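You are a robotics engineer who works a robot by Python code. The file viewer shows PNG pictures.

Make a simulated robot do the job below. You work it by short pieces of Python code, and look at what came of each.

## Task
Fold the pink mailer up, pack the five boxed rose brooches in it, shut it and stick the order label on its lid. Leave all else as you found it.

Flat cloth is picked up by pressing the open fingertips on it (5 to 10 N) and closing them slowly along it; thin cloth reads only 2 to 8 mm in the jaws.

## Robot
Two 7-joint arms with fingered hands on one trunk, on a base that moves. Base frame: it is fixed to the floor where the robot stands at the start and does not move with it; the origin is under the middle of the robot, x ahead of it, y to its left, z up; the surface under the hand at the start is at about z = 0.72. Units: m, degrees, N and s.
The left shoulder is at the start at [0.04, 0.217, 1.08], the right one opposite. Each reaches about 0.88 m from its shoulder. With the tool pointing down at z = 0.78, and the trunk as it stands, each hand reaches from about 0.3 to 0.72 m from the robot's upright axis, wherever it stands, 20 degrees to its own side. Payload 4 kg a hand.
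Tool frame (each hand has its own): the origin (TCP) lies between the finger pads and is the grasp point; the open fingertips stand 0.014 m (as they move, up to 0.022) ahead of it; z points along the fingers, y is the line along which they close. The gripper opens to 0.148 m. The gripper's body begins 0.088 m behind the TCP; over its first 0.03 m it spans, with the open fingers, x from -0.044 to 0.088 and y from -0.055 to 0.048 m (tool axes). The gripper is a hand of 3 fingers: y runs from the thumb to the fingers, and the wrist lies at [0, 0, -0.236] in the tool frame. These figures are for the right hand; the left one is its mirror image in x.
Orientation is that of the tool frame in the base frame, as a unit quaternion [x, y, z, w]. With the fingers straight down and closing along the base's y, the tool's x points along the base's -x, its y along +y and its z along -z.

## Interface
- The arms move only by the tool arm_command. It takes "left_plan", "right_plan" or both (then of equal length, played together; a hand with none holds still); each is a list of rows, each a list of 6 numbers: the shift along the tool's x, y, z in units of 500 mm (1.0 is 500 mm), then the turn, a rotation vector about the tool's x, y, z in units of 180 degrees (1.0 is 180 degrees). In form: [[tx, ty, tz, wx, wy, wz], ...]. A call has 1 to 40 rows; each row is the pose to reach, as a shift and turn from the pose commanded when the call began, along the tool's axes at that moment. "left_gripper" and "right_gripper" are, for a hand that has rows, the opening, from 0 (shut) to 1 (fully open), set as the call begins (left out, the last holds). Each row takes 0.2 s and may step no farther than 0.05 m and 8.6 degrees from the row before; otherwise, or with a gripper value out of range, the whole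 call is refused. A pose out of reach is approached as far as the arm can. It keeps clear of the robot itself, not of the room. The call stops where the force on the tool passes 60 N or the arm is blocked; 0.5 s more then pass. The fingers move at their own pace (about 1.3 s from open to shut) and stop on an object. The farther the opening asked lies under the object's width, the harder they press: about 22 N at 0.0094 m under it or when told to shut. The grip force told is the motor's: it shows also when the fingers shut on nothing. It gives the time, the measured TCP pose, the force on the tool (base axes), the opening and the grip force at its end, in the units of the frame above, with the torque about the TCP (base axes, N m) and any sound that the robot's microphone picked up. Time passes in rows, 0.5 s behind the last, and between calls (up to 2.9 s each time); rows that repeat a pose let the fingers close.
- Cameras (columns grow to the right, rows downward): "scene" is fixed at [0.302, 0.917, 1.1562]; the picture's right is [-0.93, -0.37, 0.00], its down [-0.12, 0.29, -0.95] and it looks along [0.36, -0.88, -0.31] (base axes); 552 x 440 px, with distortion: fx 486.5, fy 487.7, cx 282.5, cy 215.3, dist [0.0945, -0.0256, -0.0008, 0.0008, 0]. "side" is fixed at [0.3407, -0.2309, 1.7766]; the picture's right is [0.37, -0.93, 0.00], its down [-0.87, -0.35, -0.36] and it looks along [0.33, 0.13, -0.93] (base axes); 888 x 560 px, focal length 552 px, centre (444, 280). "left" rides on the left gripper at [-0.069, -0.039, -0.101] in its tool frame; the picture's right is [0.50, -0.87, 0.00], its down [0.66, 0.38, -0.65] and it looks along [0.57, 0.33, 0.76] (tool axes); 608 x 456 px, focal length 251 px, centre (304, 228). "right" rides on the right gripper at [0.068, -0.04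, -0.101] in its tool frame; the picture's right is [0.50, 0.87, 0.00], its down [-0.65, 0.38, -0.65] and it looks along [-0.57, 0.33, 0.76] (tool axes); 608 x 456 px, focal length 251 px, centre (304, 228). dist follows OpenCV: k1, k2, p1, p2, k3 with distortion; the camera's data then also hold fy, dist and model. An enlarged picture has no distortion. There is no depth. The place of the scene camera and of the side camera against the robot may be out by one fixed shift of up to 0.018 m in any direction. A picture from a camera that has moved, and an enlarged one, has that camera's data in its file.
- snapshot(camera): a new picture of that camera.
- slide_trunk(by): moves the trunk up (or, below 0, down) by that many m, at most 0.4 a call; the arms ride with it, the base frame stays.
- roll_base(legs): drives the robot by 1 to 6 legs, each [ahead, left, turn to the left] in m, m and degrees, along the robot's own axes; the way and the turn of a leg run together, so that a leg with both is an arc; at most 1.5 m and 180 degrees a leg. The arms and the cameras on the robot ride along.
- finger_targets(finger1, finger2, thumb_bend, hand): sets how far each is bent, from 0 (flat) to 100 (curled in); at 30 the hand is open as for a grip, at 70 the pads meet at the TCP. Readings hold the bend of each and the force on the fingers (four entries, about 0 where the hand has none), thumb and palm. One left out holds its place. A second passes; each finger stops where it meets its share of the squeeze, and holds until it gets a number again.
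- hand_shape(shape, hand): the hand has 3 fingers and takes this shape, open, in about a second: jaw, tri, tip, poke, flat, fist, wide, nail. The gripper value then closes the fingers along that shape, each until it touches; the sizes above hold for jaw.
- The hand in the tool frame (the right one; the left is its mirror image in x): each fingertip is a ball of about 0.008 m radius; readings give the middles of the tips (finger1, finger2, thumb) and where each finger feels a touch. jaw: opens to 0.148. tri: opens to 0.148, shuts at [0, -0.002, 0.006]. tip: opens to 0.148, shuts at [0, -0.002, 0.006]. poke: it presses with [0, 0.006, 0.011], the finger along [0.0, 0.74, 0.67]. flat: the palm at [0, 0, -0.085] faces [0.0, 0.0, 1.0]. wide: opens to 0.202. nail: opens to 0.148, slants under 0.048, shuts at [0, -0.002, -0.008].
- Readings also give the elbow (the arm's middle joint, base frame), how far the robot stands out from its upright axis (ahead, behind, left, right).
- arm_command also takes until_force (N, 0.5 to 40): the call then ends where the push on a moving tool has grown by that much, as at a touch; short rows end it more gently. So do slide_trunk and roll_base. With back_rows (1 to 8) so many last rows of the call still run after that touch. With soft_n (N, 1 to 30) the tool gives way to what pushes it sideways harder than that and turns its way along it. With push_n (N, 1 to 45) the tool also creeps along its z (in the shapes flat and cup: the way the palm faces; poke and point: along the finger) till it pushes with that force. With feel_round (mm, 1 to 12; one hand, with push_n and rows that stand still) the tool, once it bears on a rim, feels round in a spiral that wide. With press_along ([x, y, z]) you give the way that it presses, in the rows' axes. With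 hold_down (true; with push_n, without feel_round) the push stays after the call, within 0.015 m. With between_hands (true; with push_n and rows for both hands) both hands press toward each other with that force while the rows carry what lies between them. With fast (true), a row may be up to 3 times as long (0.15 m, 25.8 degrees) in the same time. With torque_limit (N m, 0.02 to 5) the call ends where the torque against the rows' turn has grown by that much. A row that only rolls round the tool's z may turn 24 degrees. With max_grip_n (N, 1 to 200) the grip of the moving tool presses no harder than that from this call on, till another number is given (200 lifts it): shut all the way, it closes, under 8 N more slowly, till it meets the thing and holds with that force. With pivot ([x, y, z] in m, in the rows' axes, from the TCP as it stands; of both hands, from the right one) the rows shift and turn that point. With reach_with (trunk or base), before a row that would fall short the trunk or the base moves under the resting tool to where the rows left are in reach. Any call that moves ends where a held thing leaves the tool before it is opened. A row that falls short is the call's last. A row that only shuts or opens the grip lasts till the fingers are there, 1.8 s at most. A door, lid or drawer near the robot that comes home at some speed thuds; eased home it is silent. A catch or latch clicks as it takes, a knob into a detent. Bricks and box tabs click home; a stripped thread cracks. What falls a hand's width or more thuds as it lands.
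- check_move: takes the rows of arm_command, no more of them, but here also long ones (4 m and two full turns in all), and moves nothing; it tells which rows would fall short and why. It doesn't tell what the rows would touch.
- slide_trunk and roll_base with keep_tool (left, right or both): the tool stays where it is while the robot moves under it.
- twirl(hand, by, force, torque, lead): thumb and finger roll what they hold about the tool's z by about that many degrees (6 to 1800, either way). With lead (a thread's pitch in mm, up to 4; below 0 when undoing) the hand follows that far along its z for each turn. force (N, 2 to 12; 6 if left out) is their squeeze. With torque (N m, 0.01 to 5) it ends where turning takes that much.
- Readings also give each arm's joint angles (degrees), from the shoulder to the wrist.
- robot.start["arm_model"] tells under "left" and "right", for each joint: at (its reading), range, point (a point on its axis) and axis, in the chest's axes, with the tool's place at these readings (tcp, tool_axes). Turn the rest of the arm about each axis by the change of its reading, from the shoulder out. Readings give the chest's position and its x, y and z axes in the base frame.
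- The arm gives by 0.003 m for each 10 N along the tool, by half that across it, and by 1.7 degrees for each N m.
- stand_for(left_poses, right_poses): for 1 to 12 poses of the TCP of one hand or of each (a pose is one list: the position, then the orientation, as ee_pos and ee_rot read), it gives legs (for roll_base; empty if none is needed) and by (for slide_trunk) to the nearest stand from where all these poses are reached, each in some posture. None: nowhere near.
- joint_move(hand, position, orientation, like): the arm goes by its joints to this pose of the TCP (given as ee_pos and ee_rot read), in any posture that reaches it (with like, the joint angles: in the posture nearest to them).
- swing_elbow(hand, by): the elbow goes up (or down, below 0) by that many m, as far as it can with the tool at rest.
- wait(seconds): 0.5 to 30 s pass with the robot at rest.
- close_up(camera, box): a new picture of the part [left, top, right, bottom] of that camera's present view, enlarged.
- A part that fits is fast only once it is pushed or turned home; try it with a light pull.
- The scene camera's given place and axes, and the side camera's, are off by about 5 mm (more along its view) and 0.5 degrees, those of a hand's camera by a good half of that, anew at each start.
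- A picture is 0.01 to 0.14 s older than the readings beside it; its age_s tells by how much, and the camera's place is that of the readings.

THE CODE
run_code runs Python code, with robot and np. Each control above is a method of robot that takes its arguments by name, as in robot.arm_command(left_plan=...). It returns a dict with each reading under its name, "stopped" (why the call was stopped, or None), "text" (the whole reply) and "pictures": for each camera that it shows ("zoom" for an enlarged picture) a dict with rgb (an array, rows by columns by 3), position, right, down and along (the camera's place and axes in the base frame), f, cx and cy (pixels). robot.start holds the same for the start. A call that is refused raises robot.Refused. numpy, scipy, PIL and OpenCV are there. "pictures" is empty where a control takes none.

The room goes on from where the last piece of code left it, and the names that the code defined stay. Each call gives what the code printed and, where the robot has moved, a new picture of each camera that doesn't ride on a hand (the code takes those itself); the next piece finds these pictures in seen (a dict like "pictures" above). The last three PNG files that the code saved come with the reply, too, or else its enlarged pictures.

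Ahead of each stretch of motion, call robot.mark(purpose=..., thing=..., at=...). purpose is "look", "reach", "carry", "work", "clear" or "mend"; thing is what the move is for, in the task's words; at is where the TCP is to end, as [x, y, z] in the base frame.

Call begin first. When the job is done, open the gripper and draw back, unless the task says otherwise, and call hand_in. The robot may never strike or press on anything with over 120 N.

Request:
begin()

```text
The code runs in /workdir/runs/start0.
t: 0.0
left_ee_pos: [0.5426, 0.0513, 0.9939]
left_ee_rot: [0.0, 1.0, 0.001, -0.001]
left_force: [-0.4, -0.8, 0.1]
left_moment: [-0.01, -0.01, 0.03]
left_gripper_width: 0.1477
left_gripper_force: 0.0
left_shape: jaw
left_bend: [30.0, 30.0, 30.0]
left_finger forces: [0.0, 0.1, 0.1, 0.0, 0.0, 0.0]
left_fingertips: [[-0.0712, 0.041, 0.0067], [0.0709, 0.0408, 0.0056], [-0.0002, -0.082, 0.0059]]
left_joint angles: [113.3, 14.3, -101.2, 75.9, -102.8, 110.3, -66.2]
left_elbow: [0.3735, 0.276, 1.2153]
right_ee_pos: [0.3785, -0.359, 1.0207]
right_ee_rot: [0.0, 1.0, 0.001, -0.001]
right_force: [-0.4, -0.2, -0.9]
right_moment: [0.02, 0.01, 0.03]
right_gripper_width: 0.1479
right_gripper_force: 0.1
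right_shape: jaw
right_bend: [30.0, 30.0, 30.0]
right_finger forces: [0.0, 0.0, 0.0, 0.0, 0.0, 0.1]
right_fingertips: [[0.0712, 0.0411, 0.0065], [-0.0707, 0.0411, 0.0062], [-0.0001, -0.0816, 0.0058]]
right_joint angles: [104.7, 66.4, -72.3, 114.7, -135.7, 154.1, 78.2]
right_elbow: [0.2043, -0.5379, 1.134]
trunk travel left (down, up): [-0.25, 0.256]
robot x, y, heading: [0.004, -0.0, -0.0]
stands out: [0.638, 0.276, 0.349, 0.615]
chest position: [0.0045, -0.002, 1.0795]
chest axes: [[1.0, 0.0, -0.0043], [0.0, 1.0, 0.0015], [0.0043, -0.0015, 1.0]]
at 0 s; pictures: scene, side
```

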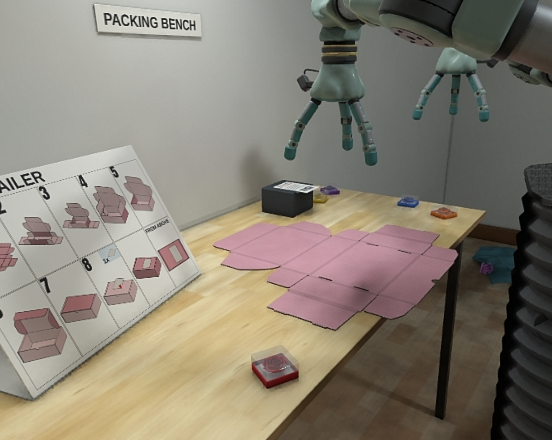

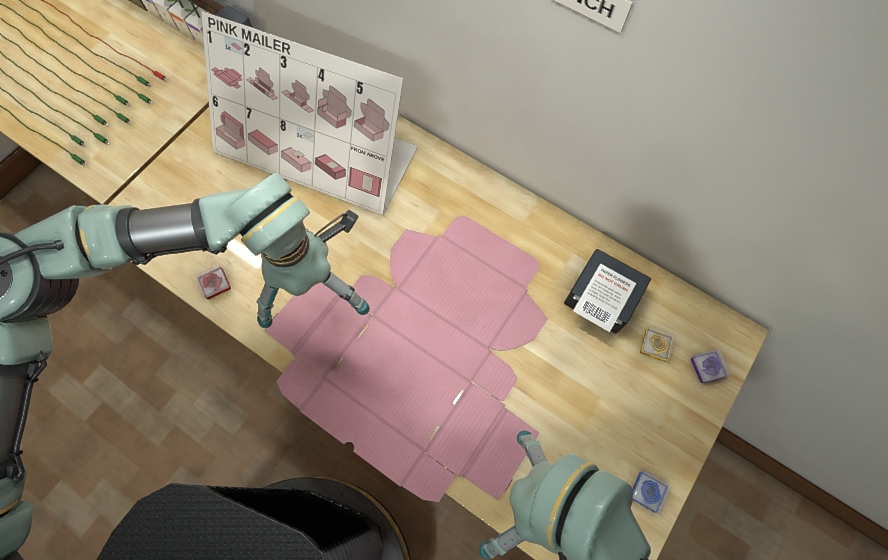

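```python
import numpy as np, cv2
from PIL import Image
print(robot.start.keys())
print(robot.start['arm_model'])
for k,v in robot.start['pictures'].items():
    print(k,{a:b for a,b in v.items() if a!='rgb'}, v['rgb'].shape)
r=robot.close_up(camera='side',box=[195,10,415,220]); 
print(r['text'])
z=r['pictures']['zoom']; print(z['rgb'].shape); Image.fromarray(z['rgb']).save('board.png')
r=robot.close_up(camera='scene',box=[0,140,210,400]); 
z=r['pictures']['zoom']; print(z['rgb'].shape); Image.fromarray(z['rgb']).save('board2.png')
r=robot.close_up(camera='side',box=[255,205,565,510]); 
z=r['pictures']['zoom']; print(z['rgb'].shape); Image.fromarray(z['rgb']).save('blank.png')
```

```text
dict_keys(['stopped', 'text', 't', 'left_ee_pos', 'left_ee_rot', 'left_force', 'left_moment', 'left_gripper_width', 'left_gripper_force', 'left_shape', 'left_bend', 'left_finger forces', 'left_fingertips', 'left_joint angles', 'left_elbow', 'right_ee_pos', 'right_ee_rot', 'right_force', 'right_moment', 'right_gripper_width', 'right_gripper_force', 'right_shape', 'right_bend', 'right_finger forces', 'right_fingertips', 'right_joint angles', 'right_elbow', 'trunk travel left (down, up)', 'robot x, y, heading', 'stands out', 'chest position', 'chest axes', 'pictures', 'arm_model'])
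{'left': {'at': [113.31, 14.31, -101.24, 75.92, -102.77, 110.33, -66.16], 'range': [[-66.0, 170.0], [-23.0, 147.0], [-147.0, 147.0], [2.0, 144.0], [-164.0, 164.0], [-164.0, 164.0], [-172.0, 172.0]], 'point': [[0.0353, 0.148, 0.0008], [0.0353, 0.2182, 0.0007], [0.1326, 0.2453, 0.043], [0.3687, 0.2801, 0.1395], [0.4375, 0.2177, 0.1528], [0.5333, 0.0549, 0.1559], [0.5338, 0.0548, 0.1009]], 'axis': [[0.0, -1.0, 0.0015], [-0.3996, 0.0014, 0.9167], [-0.8882, -0.2477, -0.3869], [0.3478, 0.1875, -0.9186], [-0.5072, 0.8617, -0.0161], [0.3456, 0.7933, 0.5012], [-0.0078, 0.0021, 1.0]], 'slides': [False, False, False, False, False, False, False], 'tcp': [0.5352, 0.0544, -0.0798], 'tool_axes': [[-1.0, -0.0006, -0.0078], [-0.0006, 1.0, -0.0021], [0.0078, -0.0021, -1.0]]}, 'right': {'at': [104.65, 66.43, -72.27, 114.65, -135.67, 154.13, 78.23], 'range': [[-66.0, 170.0], [-23.0, 147.0], [-147.0, 147.0], [2.0, 144.0], [-164.0, 164.0], [-164.0, 164.0], [-172.0, 172.0]], 'point': [[0.0353, -0.1448, 0.0012], [0.0353, -0.2149, 0.0013], [0.0777, -0.3153, 0.0127], [0.1995, -0.5382, 0.0549], [0.2671, -0.4936, 0.1023], [0.3681, -0.3559, 0.183], [0.3685, -0.356, 0.128]], 'axis': [[0.0, -1.0, 0.0015], [0.2571, -0.0015, -0.9664], [0.3865, -0.9164, 0.1042], [-0.5147, -0.1205, 0.8489], [0.5344, 0.7292, 0.4275], [0.1804, 0.847, -0.5001], [0.0076, -0.0015, -1.0]], 'slides': [False, False, False, False, False, False, False], 'tcp': [0.3699, -0.3562, -0.0526], 'tool_axes': [[-1.0, -0.0001, -0.0076], [-0.0001, 1.0, -0.0015], [0.0076, -0.0015, -1.0]]}}
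scene {'position': array([0.302 , 0.917 , 1.1562]), 'right': array([-0.9273, -0.3744,  0.    ]), 'down': array([-0.1172,  0.2902, -0.9498]), 'along': array([ 0.3556, -0.8807, -0.3129]), 'f': 486.5, 'cx': 282.5, 'cy': 215.3, 'fy': 487.7, 'dist': array([ 0.0945, -0.0256, -0.0008,  0.0008,  0.    ]), 'model': 'radial', 'age_s': 0.065} (440, 552, 3)
right {'position': array([ 0.31  , -0.399 ,  1.1226]), 'right': array([-0.5008,  0.8656,  0.003 ]), 'down': array([0.6562, 0.3774, 0.6534]), 'along': array([ 0.5644,  0.3292, -0.7571]), 'f': 251.4, 'cx': 304.0, 'cy': 228.0, 'age_s': 0.02} (456, 608, 3)
left {'position': array([0.6139, 0.0101, 1.0948]), 'right': array([-0.4996, -0.8663, -0.0019]), 'down': array([-0.6551,  0.3763,  0.6552]), 'along': array([-0.5668,  0.3286, -0.7555]), 'f': 251.4, 'cx': 304.0, 'cy': 228.0, 'age_s': 0.049} (456, 608, 3)
side {'position': array([ 0.3407, -0.2309,  1.7766]), 'right': array([ 0.3727, -0.928 ,  0.    ]), 'down': array([-0.8667, -0.3481, -0.3572]), 'along': array([ 0.3315,  0.1331, -0.934 ]), 'f': 552.0, 'cx': 444.0, 'cy': 280.0, 'age_s': 0.104} (560, 888, 3)
2.67 times; it has an f, cx and cy of its own
(560, 888, 3)
(443, 552, 3)
(560, 888, 3)
at 0 s; pictures: board.png, board2.png, blank.png
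```

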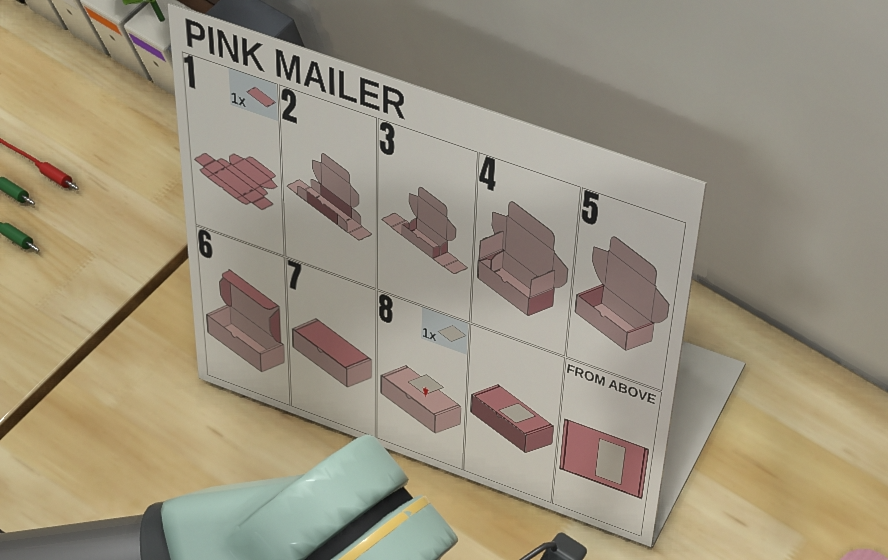

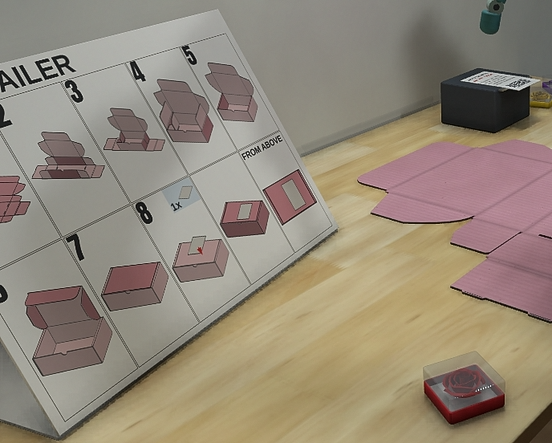

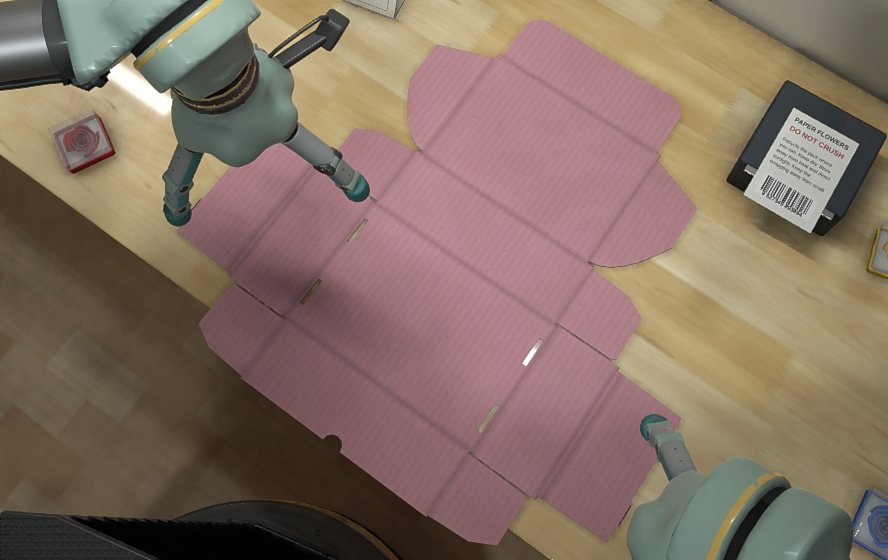

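```python
def zoom(cam,box,name,scale=1):
    r=robot.close_up(camera=cam,box=box)
    z=r['pictures']['zoom']
    im=Image.fromarray(z['rgb'])
    if scale!=1: im=im.resize((int(im.width*scale),int(im.height*scale)),Image.LANCZOS)
    im.save(name)
    return z
z=zoom('side',[205,40,325,125],'a.png',1.4)
z=zoom('side',[300,65,410,150],'b.png',1.4)
z=zoom('side',[205,100,325,185],'c.png',1.4)
```

```text
at 0 s; pictures: a.png, b.png, c.png
```

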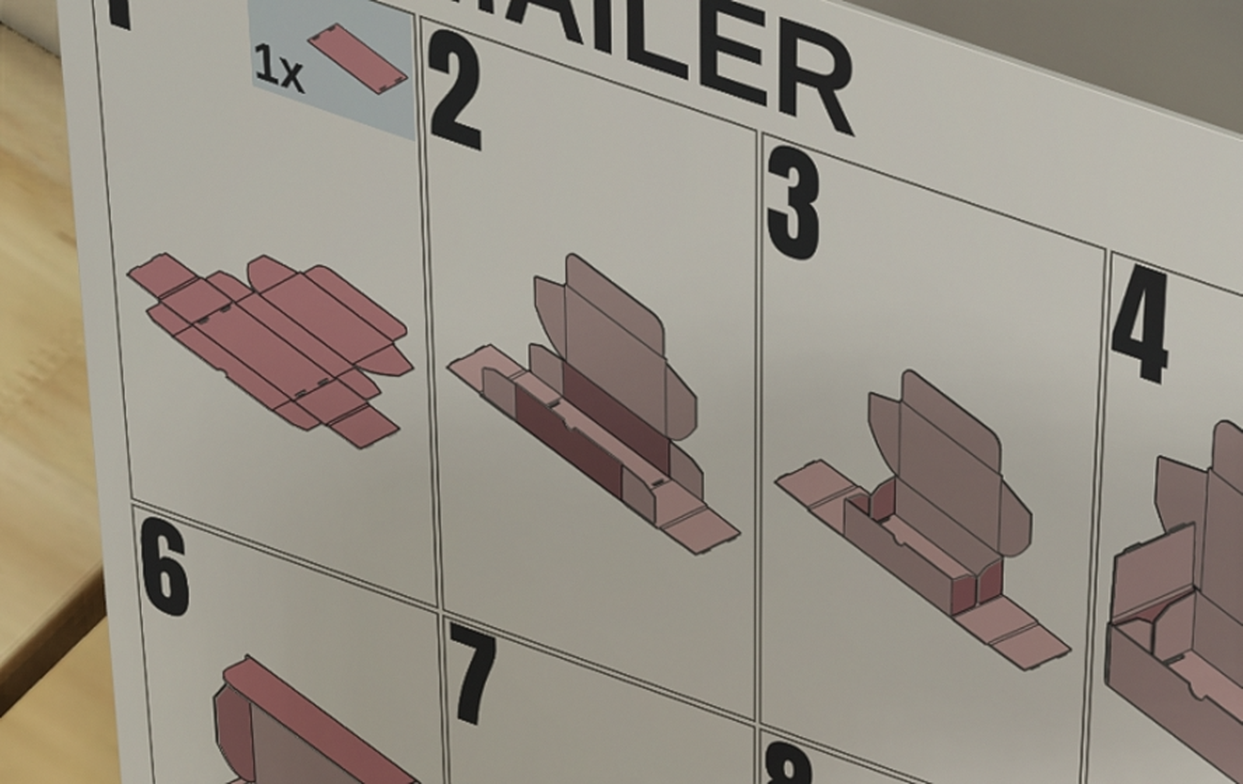

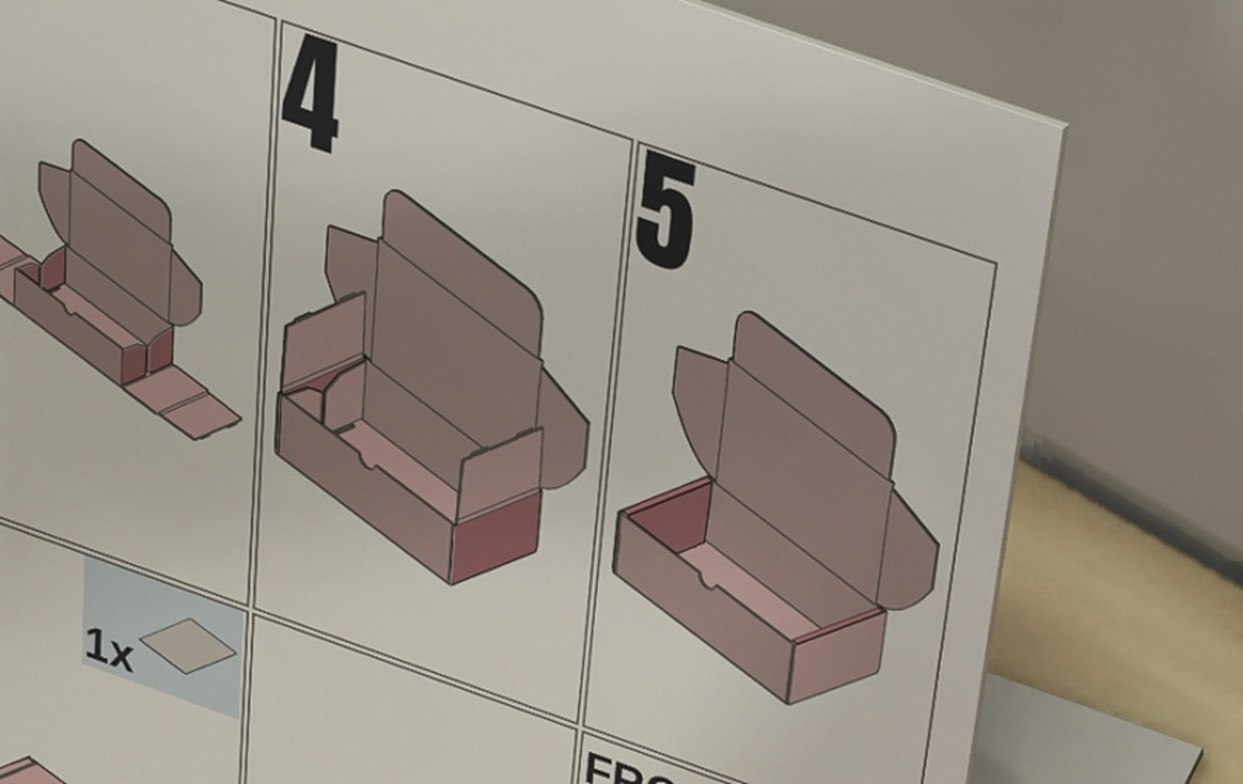

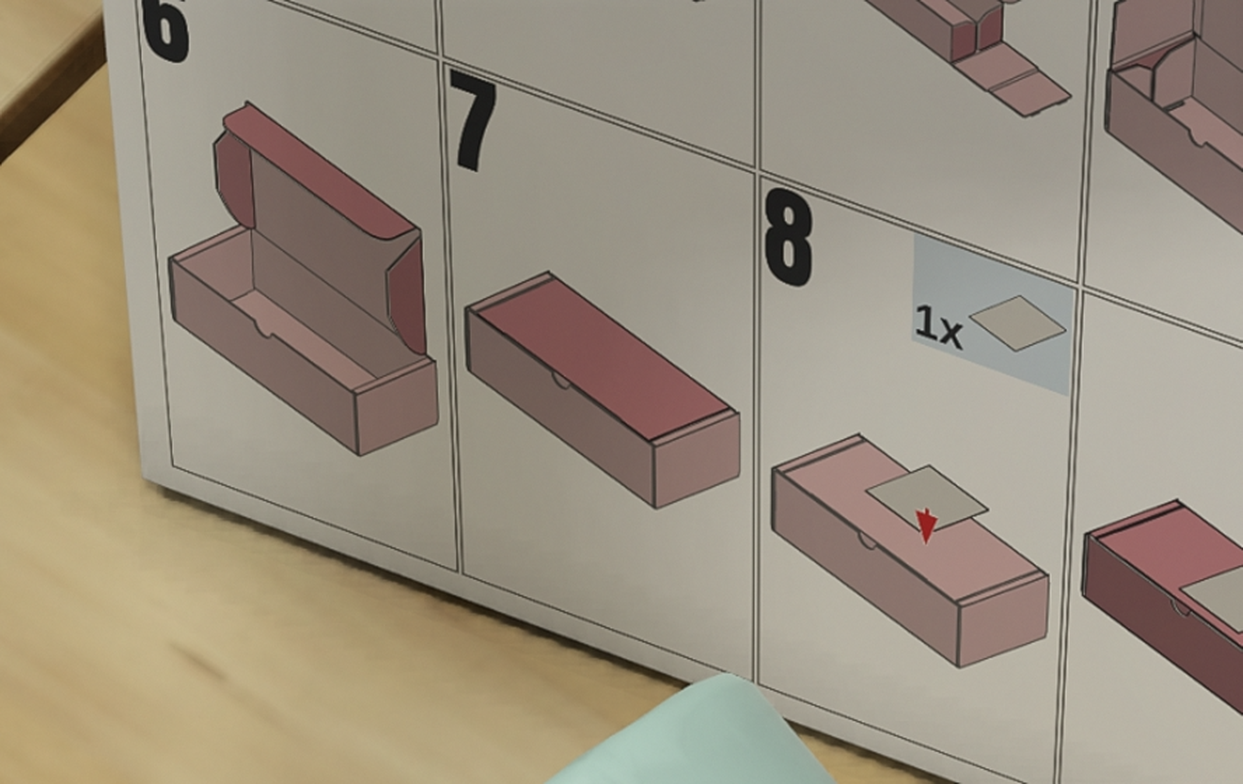

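```python
z=zoom('scene',[0,185,100,285],'a.png',2)
z=zoom('scene',[80,160,180,260],'b.png',2)
z=zoom('scene',[10,270,120,375],'c.png',2)
```

```text
at 0 s; pictures: a.png, b.png, c.png
```

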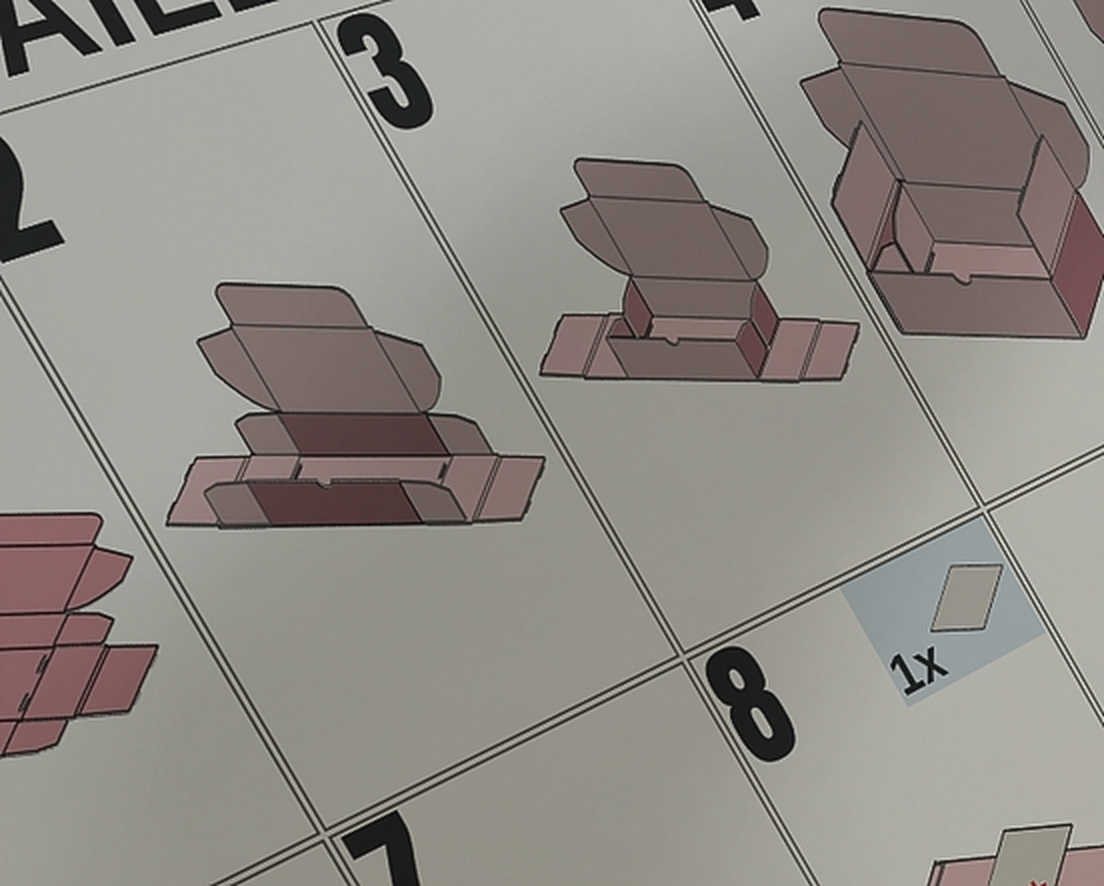

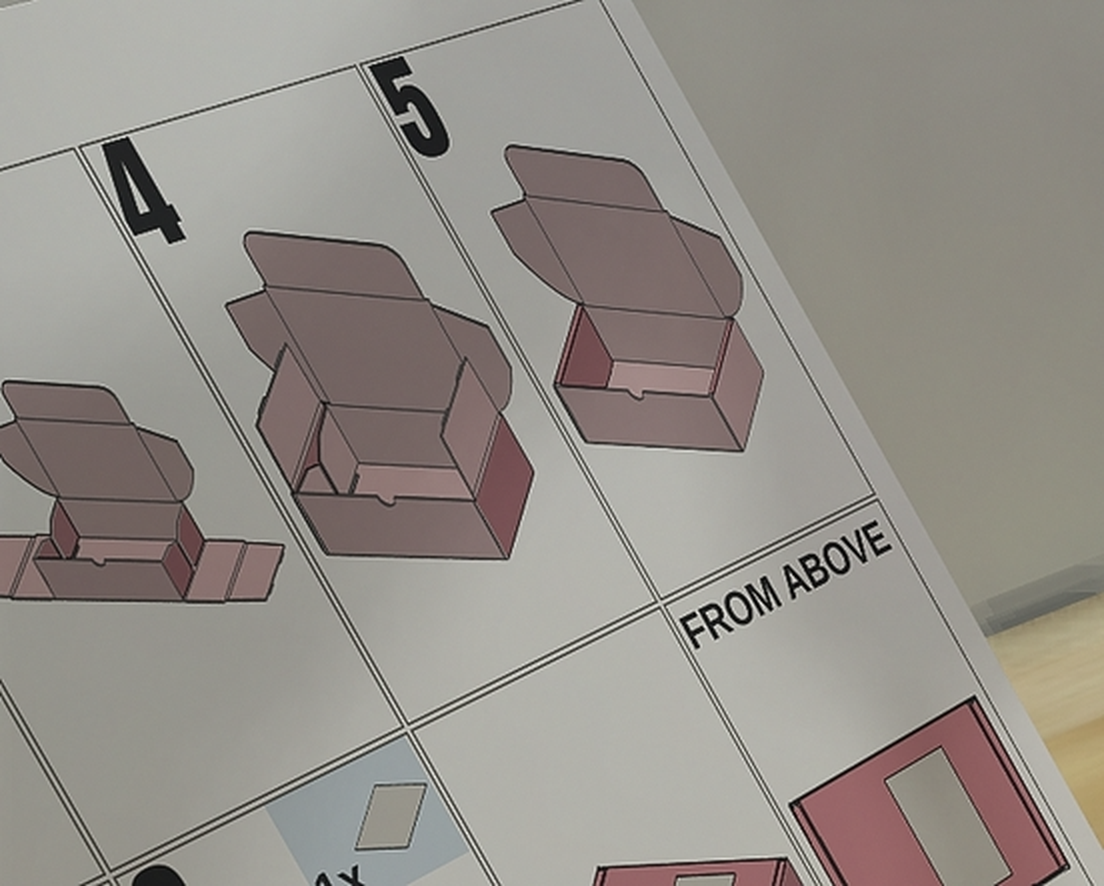

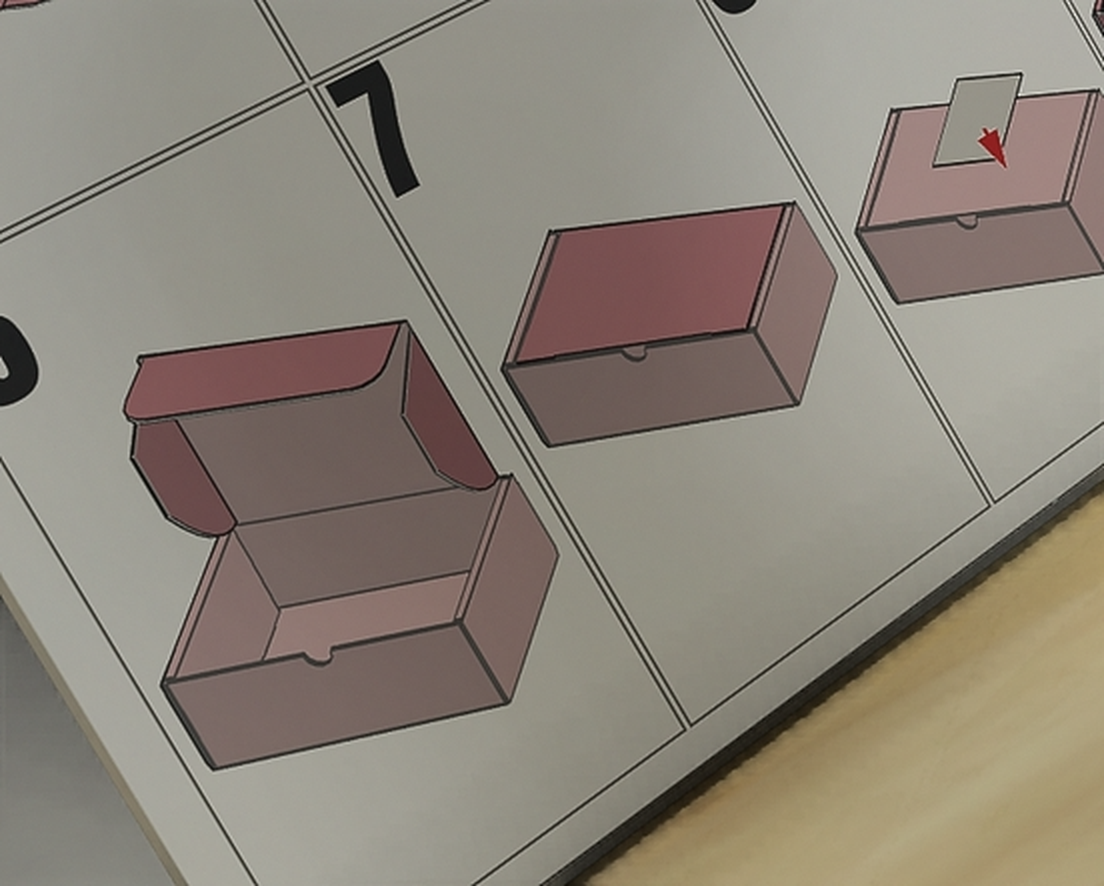

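```python
z=zoom('scene',[100,225,205,320],'a.png',2)
for c in ['left','right']:
    r=robot.snapshot(camera=c); Image.fromarray(r['pictures'][c]['rgb']).resize((1216,912),Image.LANCZOS).save(c+'.png')
```

```text
at 0 s; pictures: a.png, left.png, right.png
```

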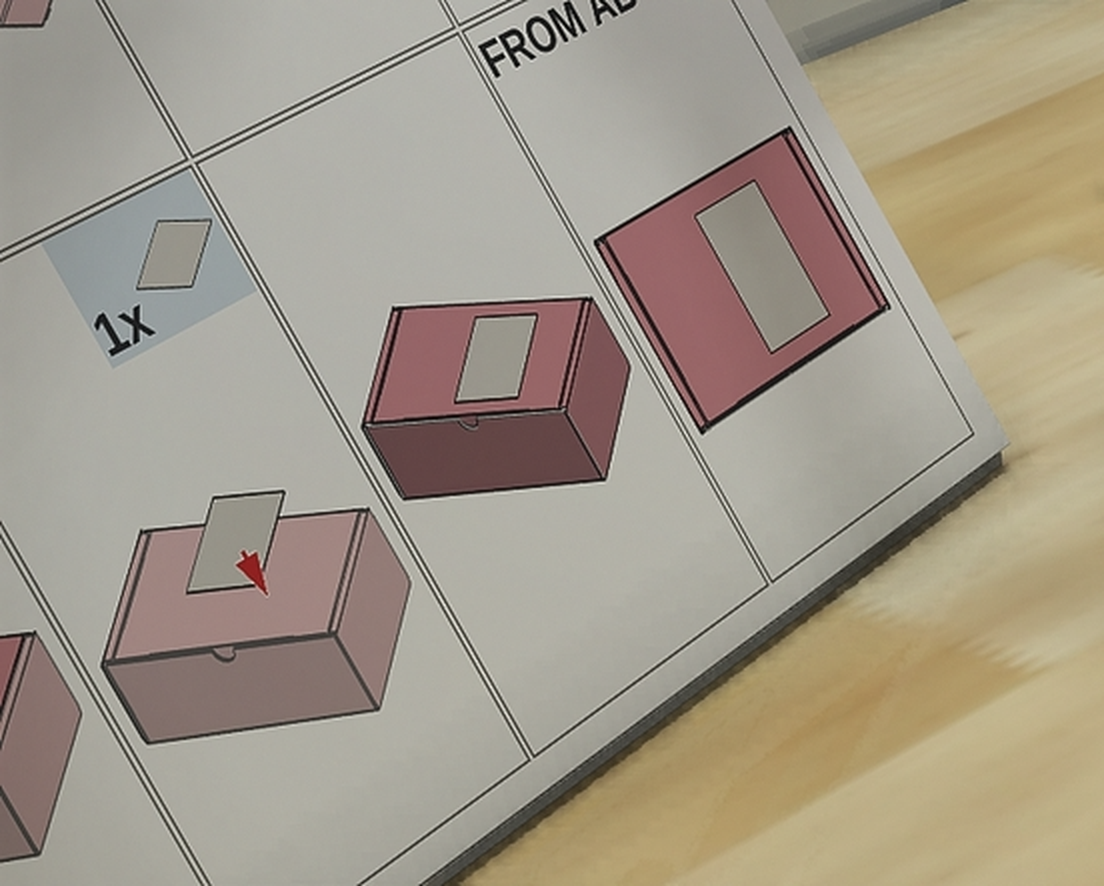

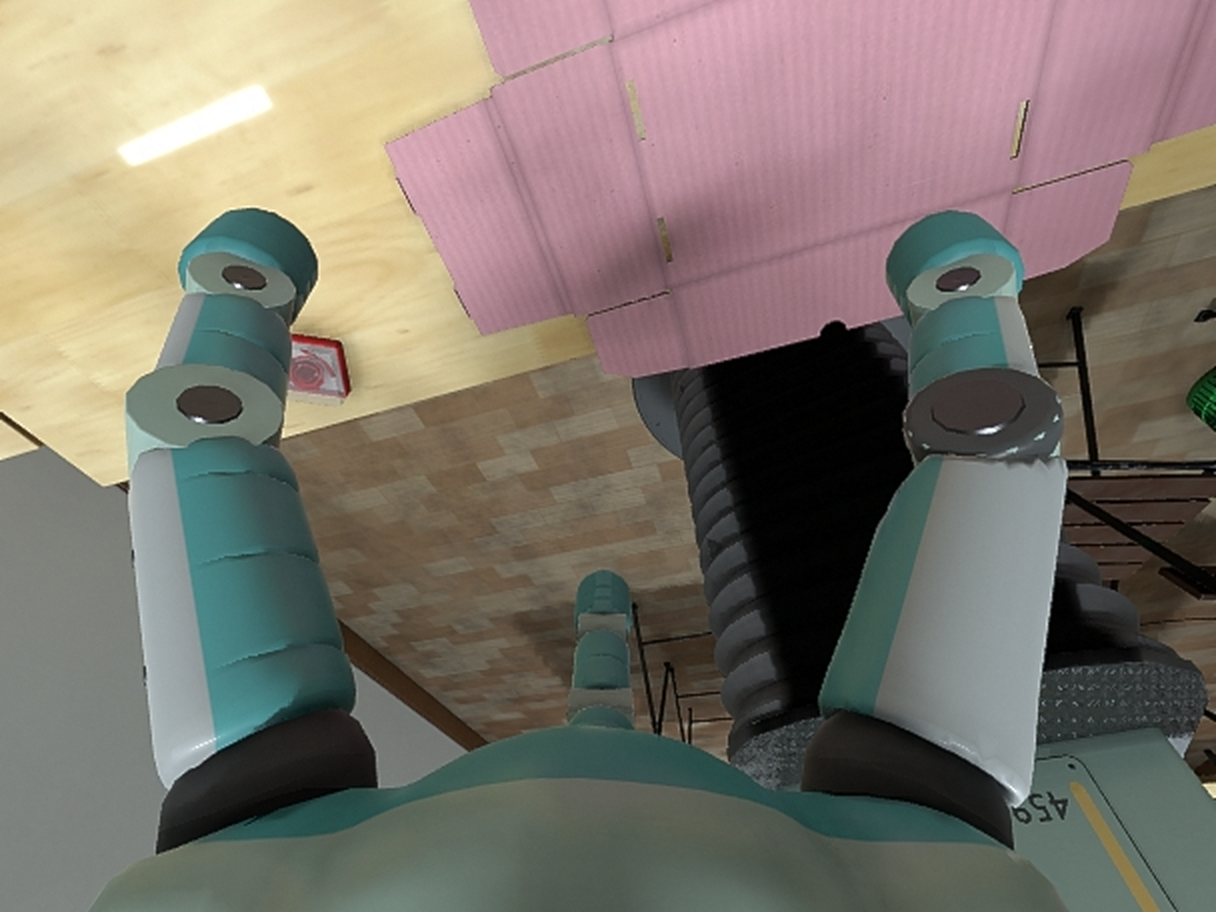

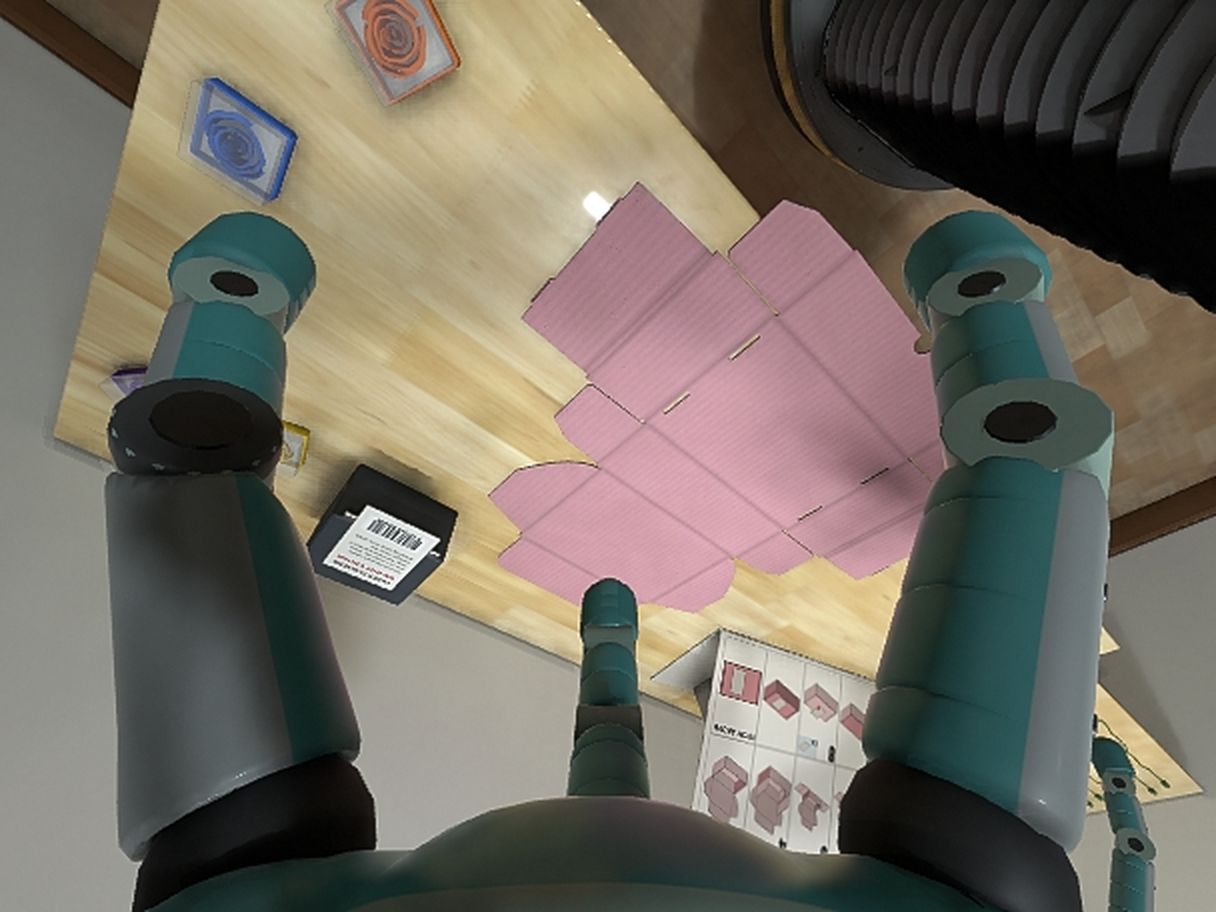

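```python
from scipy.spatial.transform import Rotation as Rot
def proj(p,P):
    P=np.asarray(P,float); d=P-p['position']
    x=d@p['right']; y=d@p['down']; zz=d@p['along']
    x=x/zz; y=y/zz
    if p.get('dist') is not None:
        k1,k2,p1,p2,k3=p['dist']; r2=x*x+y*y
        rad=1+k1*r2+k2*r2*r2+k3*r2**3
        x,y=x*rad+2*p1*x*y+p2*(r2+2*x*x), y*rad+p1*(r2+2*y*y)+2*p2*x*y
    return np.stack([p['f']*x+p['cx'],p.get('fy',p['f'])*y+p['cy']],-1)
def ray(p,u,v):
    x=(u-p['cx'])/p['f']; y=(v-p['cy'])/p.get('fy',p['f'])
    if p.get('dist') is not None:
        q=cv2.undistortPoints(np.array([[[x,y]]],float),np.eye(3),np.array(p['dist'],float))[0,0]; x,y=q
    d=p['along']+x*p['right']+y*p['down']; return d/np.linalg.norm(d)
def onz(p,u,v,z):
    d=ray(p,u,v); t=(z-p['position'][2])/d[2]; return p['position']+t*d
def tri(obs):
    A=np.zeros((3,3)); b=np.zeros(3)
    for p,u,v in obs:
        d=ray(p,u,v); M=np.eye(3)-np.outer(d,d); A+=M; b+=M@p['position']
    X=np.linalg.solve(A,b)
    return X,[float(np.linalg.norm(np.cross(X-p['position'],ray(p,u,v)))) for p,u,v in obs]
def rect(p,z,x0,x1,y0,y1,s=1500,grid=0.05):
    # top view: up = +x, left = +y
    H=int((x1-x0)*s); W=int((y1-y0)*s)
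    jj,ii=np.meshgrid(np.arange(W),np.arange(H))
    P=np.stack([x1-ii/s,y1-jj/s,np.full(ii.shape,z)],-1)
    uv=proj(p,P).astype(np.float32)
    im=cv2.remap(p['rgb'],uv[...,0]-0.5,uv[...,1]-0.5,cv2.INTER_CUBIC)
    if grid:
        for x in np.arange(np.ceil(x0/grid)*grid,x1,grid):
            i=int(round((x1-x)*s)); cv2.line(im,(0,i),(14,i),(0,0,255),1); cv2.putText(im,'%.2f'%x,(16,i+4),0,0.4,(0,0,255),1)
            for y in np.arange(np.ceil(y0/grid)*grid,y1,grid):
                j=int(round((y1-y)*s)); cv2.drawMarker(im,(j,i),(0,0,255),cv2.MARKER_CROSS,5,1)
        for y in np.arange(np.ceil(y0/grid)*grid,y1,grid):
            j=int(round((y1-y)*s)); cv2.putText(im,'%.2f'%y,(j-15,12),0,0.4,(0,0,255),1)
    return im
def save(im,n): Image.fromarray(im).save(n)
S0=zoom('side',[255,205,565,510],'tmp.png')
print({k:v for k,v in S0.items() if k!='rgb'})
L0=robot.snapshot(camera='left')['pictures']['left']
R0=robot.snapshot(camera='right')['pictures']['right']
C0=zoom('scene',[200,200,470,340],'tmp.png')
save(rect(S0,0.722,0.26,0.86,-0.35,0.33,1600),'a.png')
save(rect(R0,0.722,0.26,0.86,-0.35,0.33,1600),'b.png')
save(rect(L0,0.722,0.26,0.86,-0.35,0.33,1600),'c.png')
```

```text
{'position': array([ 0.3407, -0.2309,  1.7766]), 'right': array([ 0.3727, -0.928 ,  0.    ]), 'down': array([-0.8667, -0.3481, -0.3572]), 'along': array([ 0.3315,  0.1331, -0.934 ]), 'f': 1013.5, 'cx': 506.4, 'cy': 137.7, 'age_s': 0.104}
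at 0 s; pictures: a.png, b.png, c.png
```

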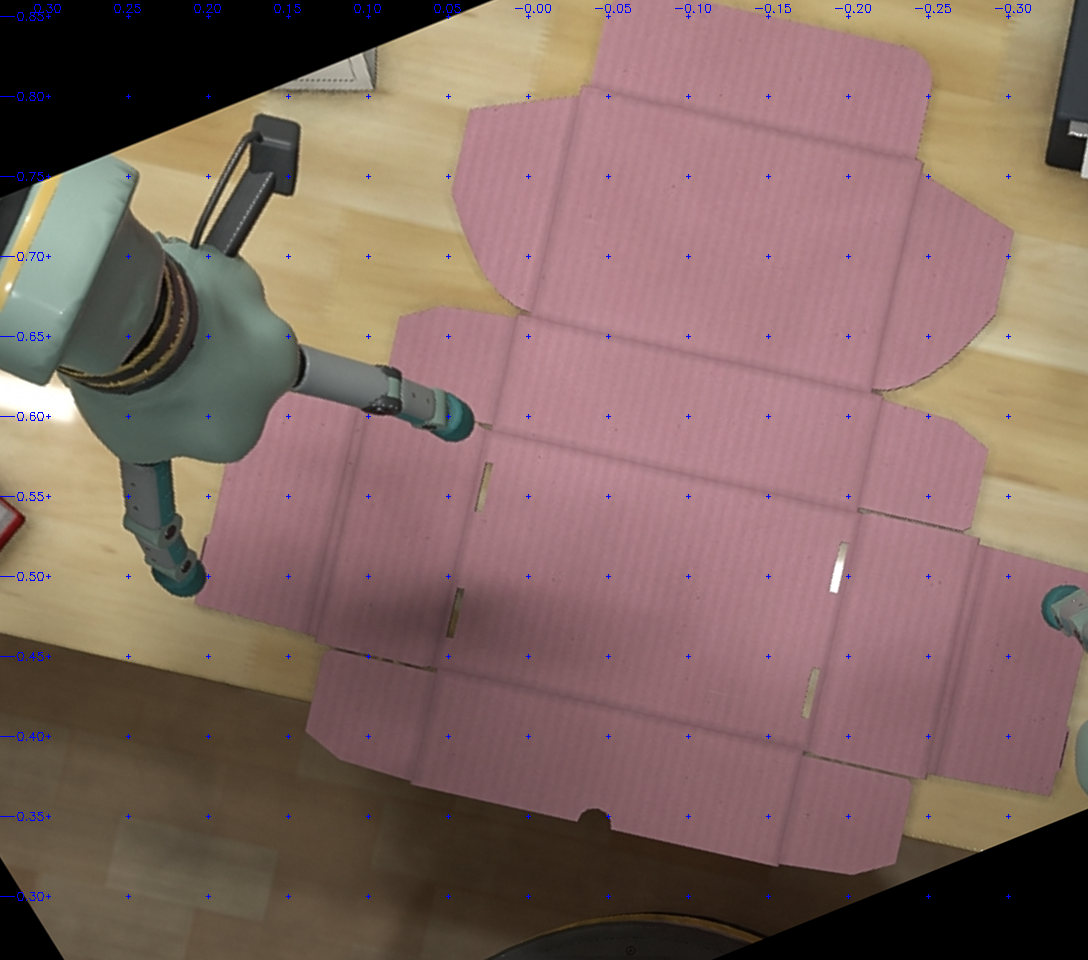

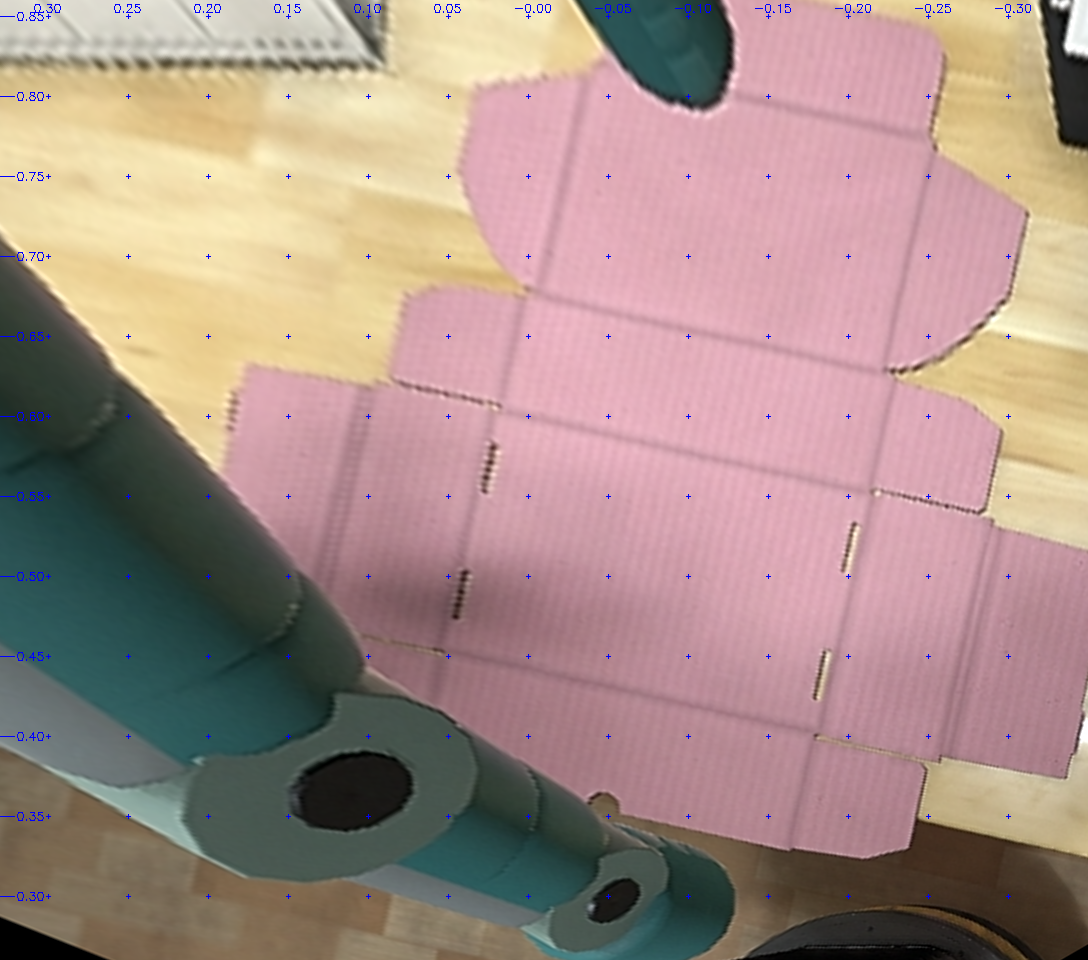

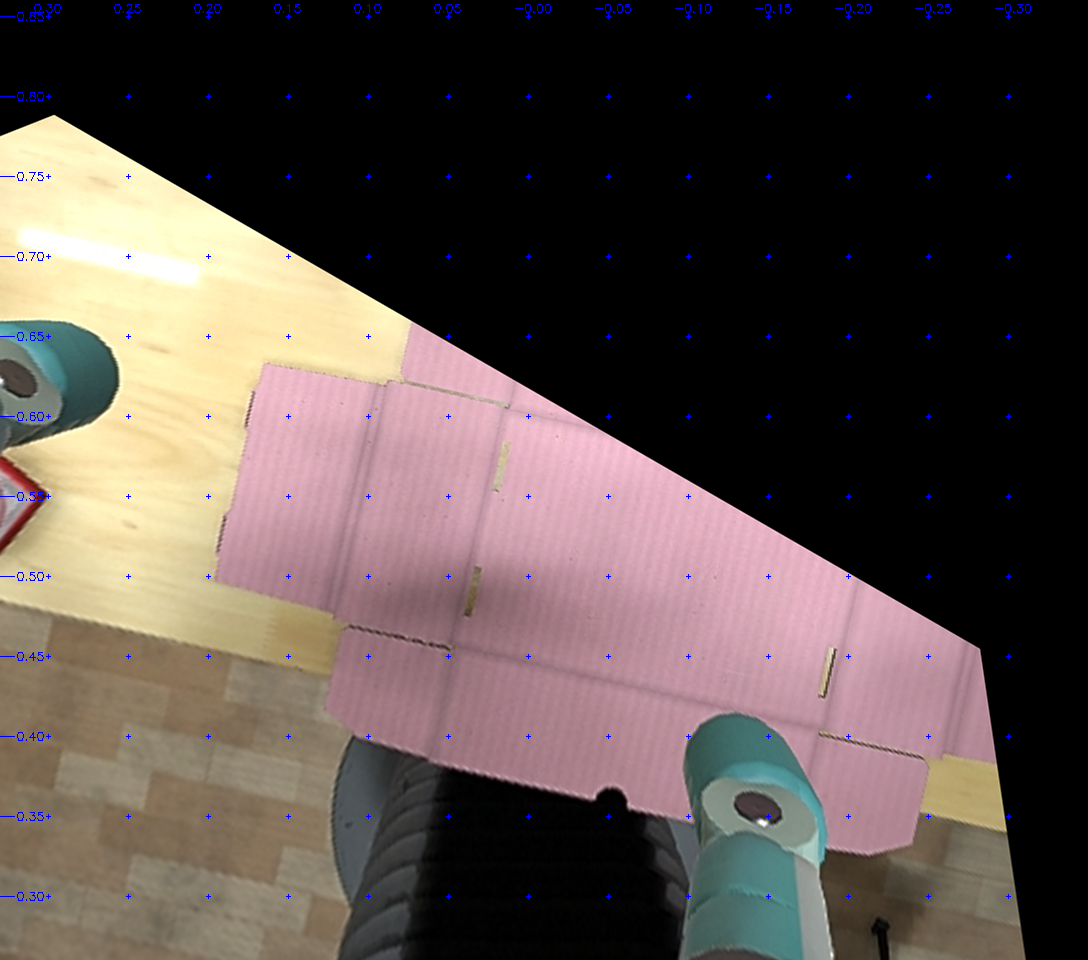

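```python
C1=zoom('scene',[260,265,370,345],'a.png',2)
C2=zoom('scene',[205,210,315,290],'b.png',2)
C3=zoom('scene',[360,215,470,330],'c.png',2)
```

```text
at 0 s; pictures: a.png, b.png, c.png
```

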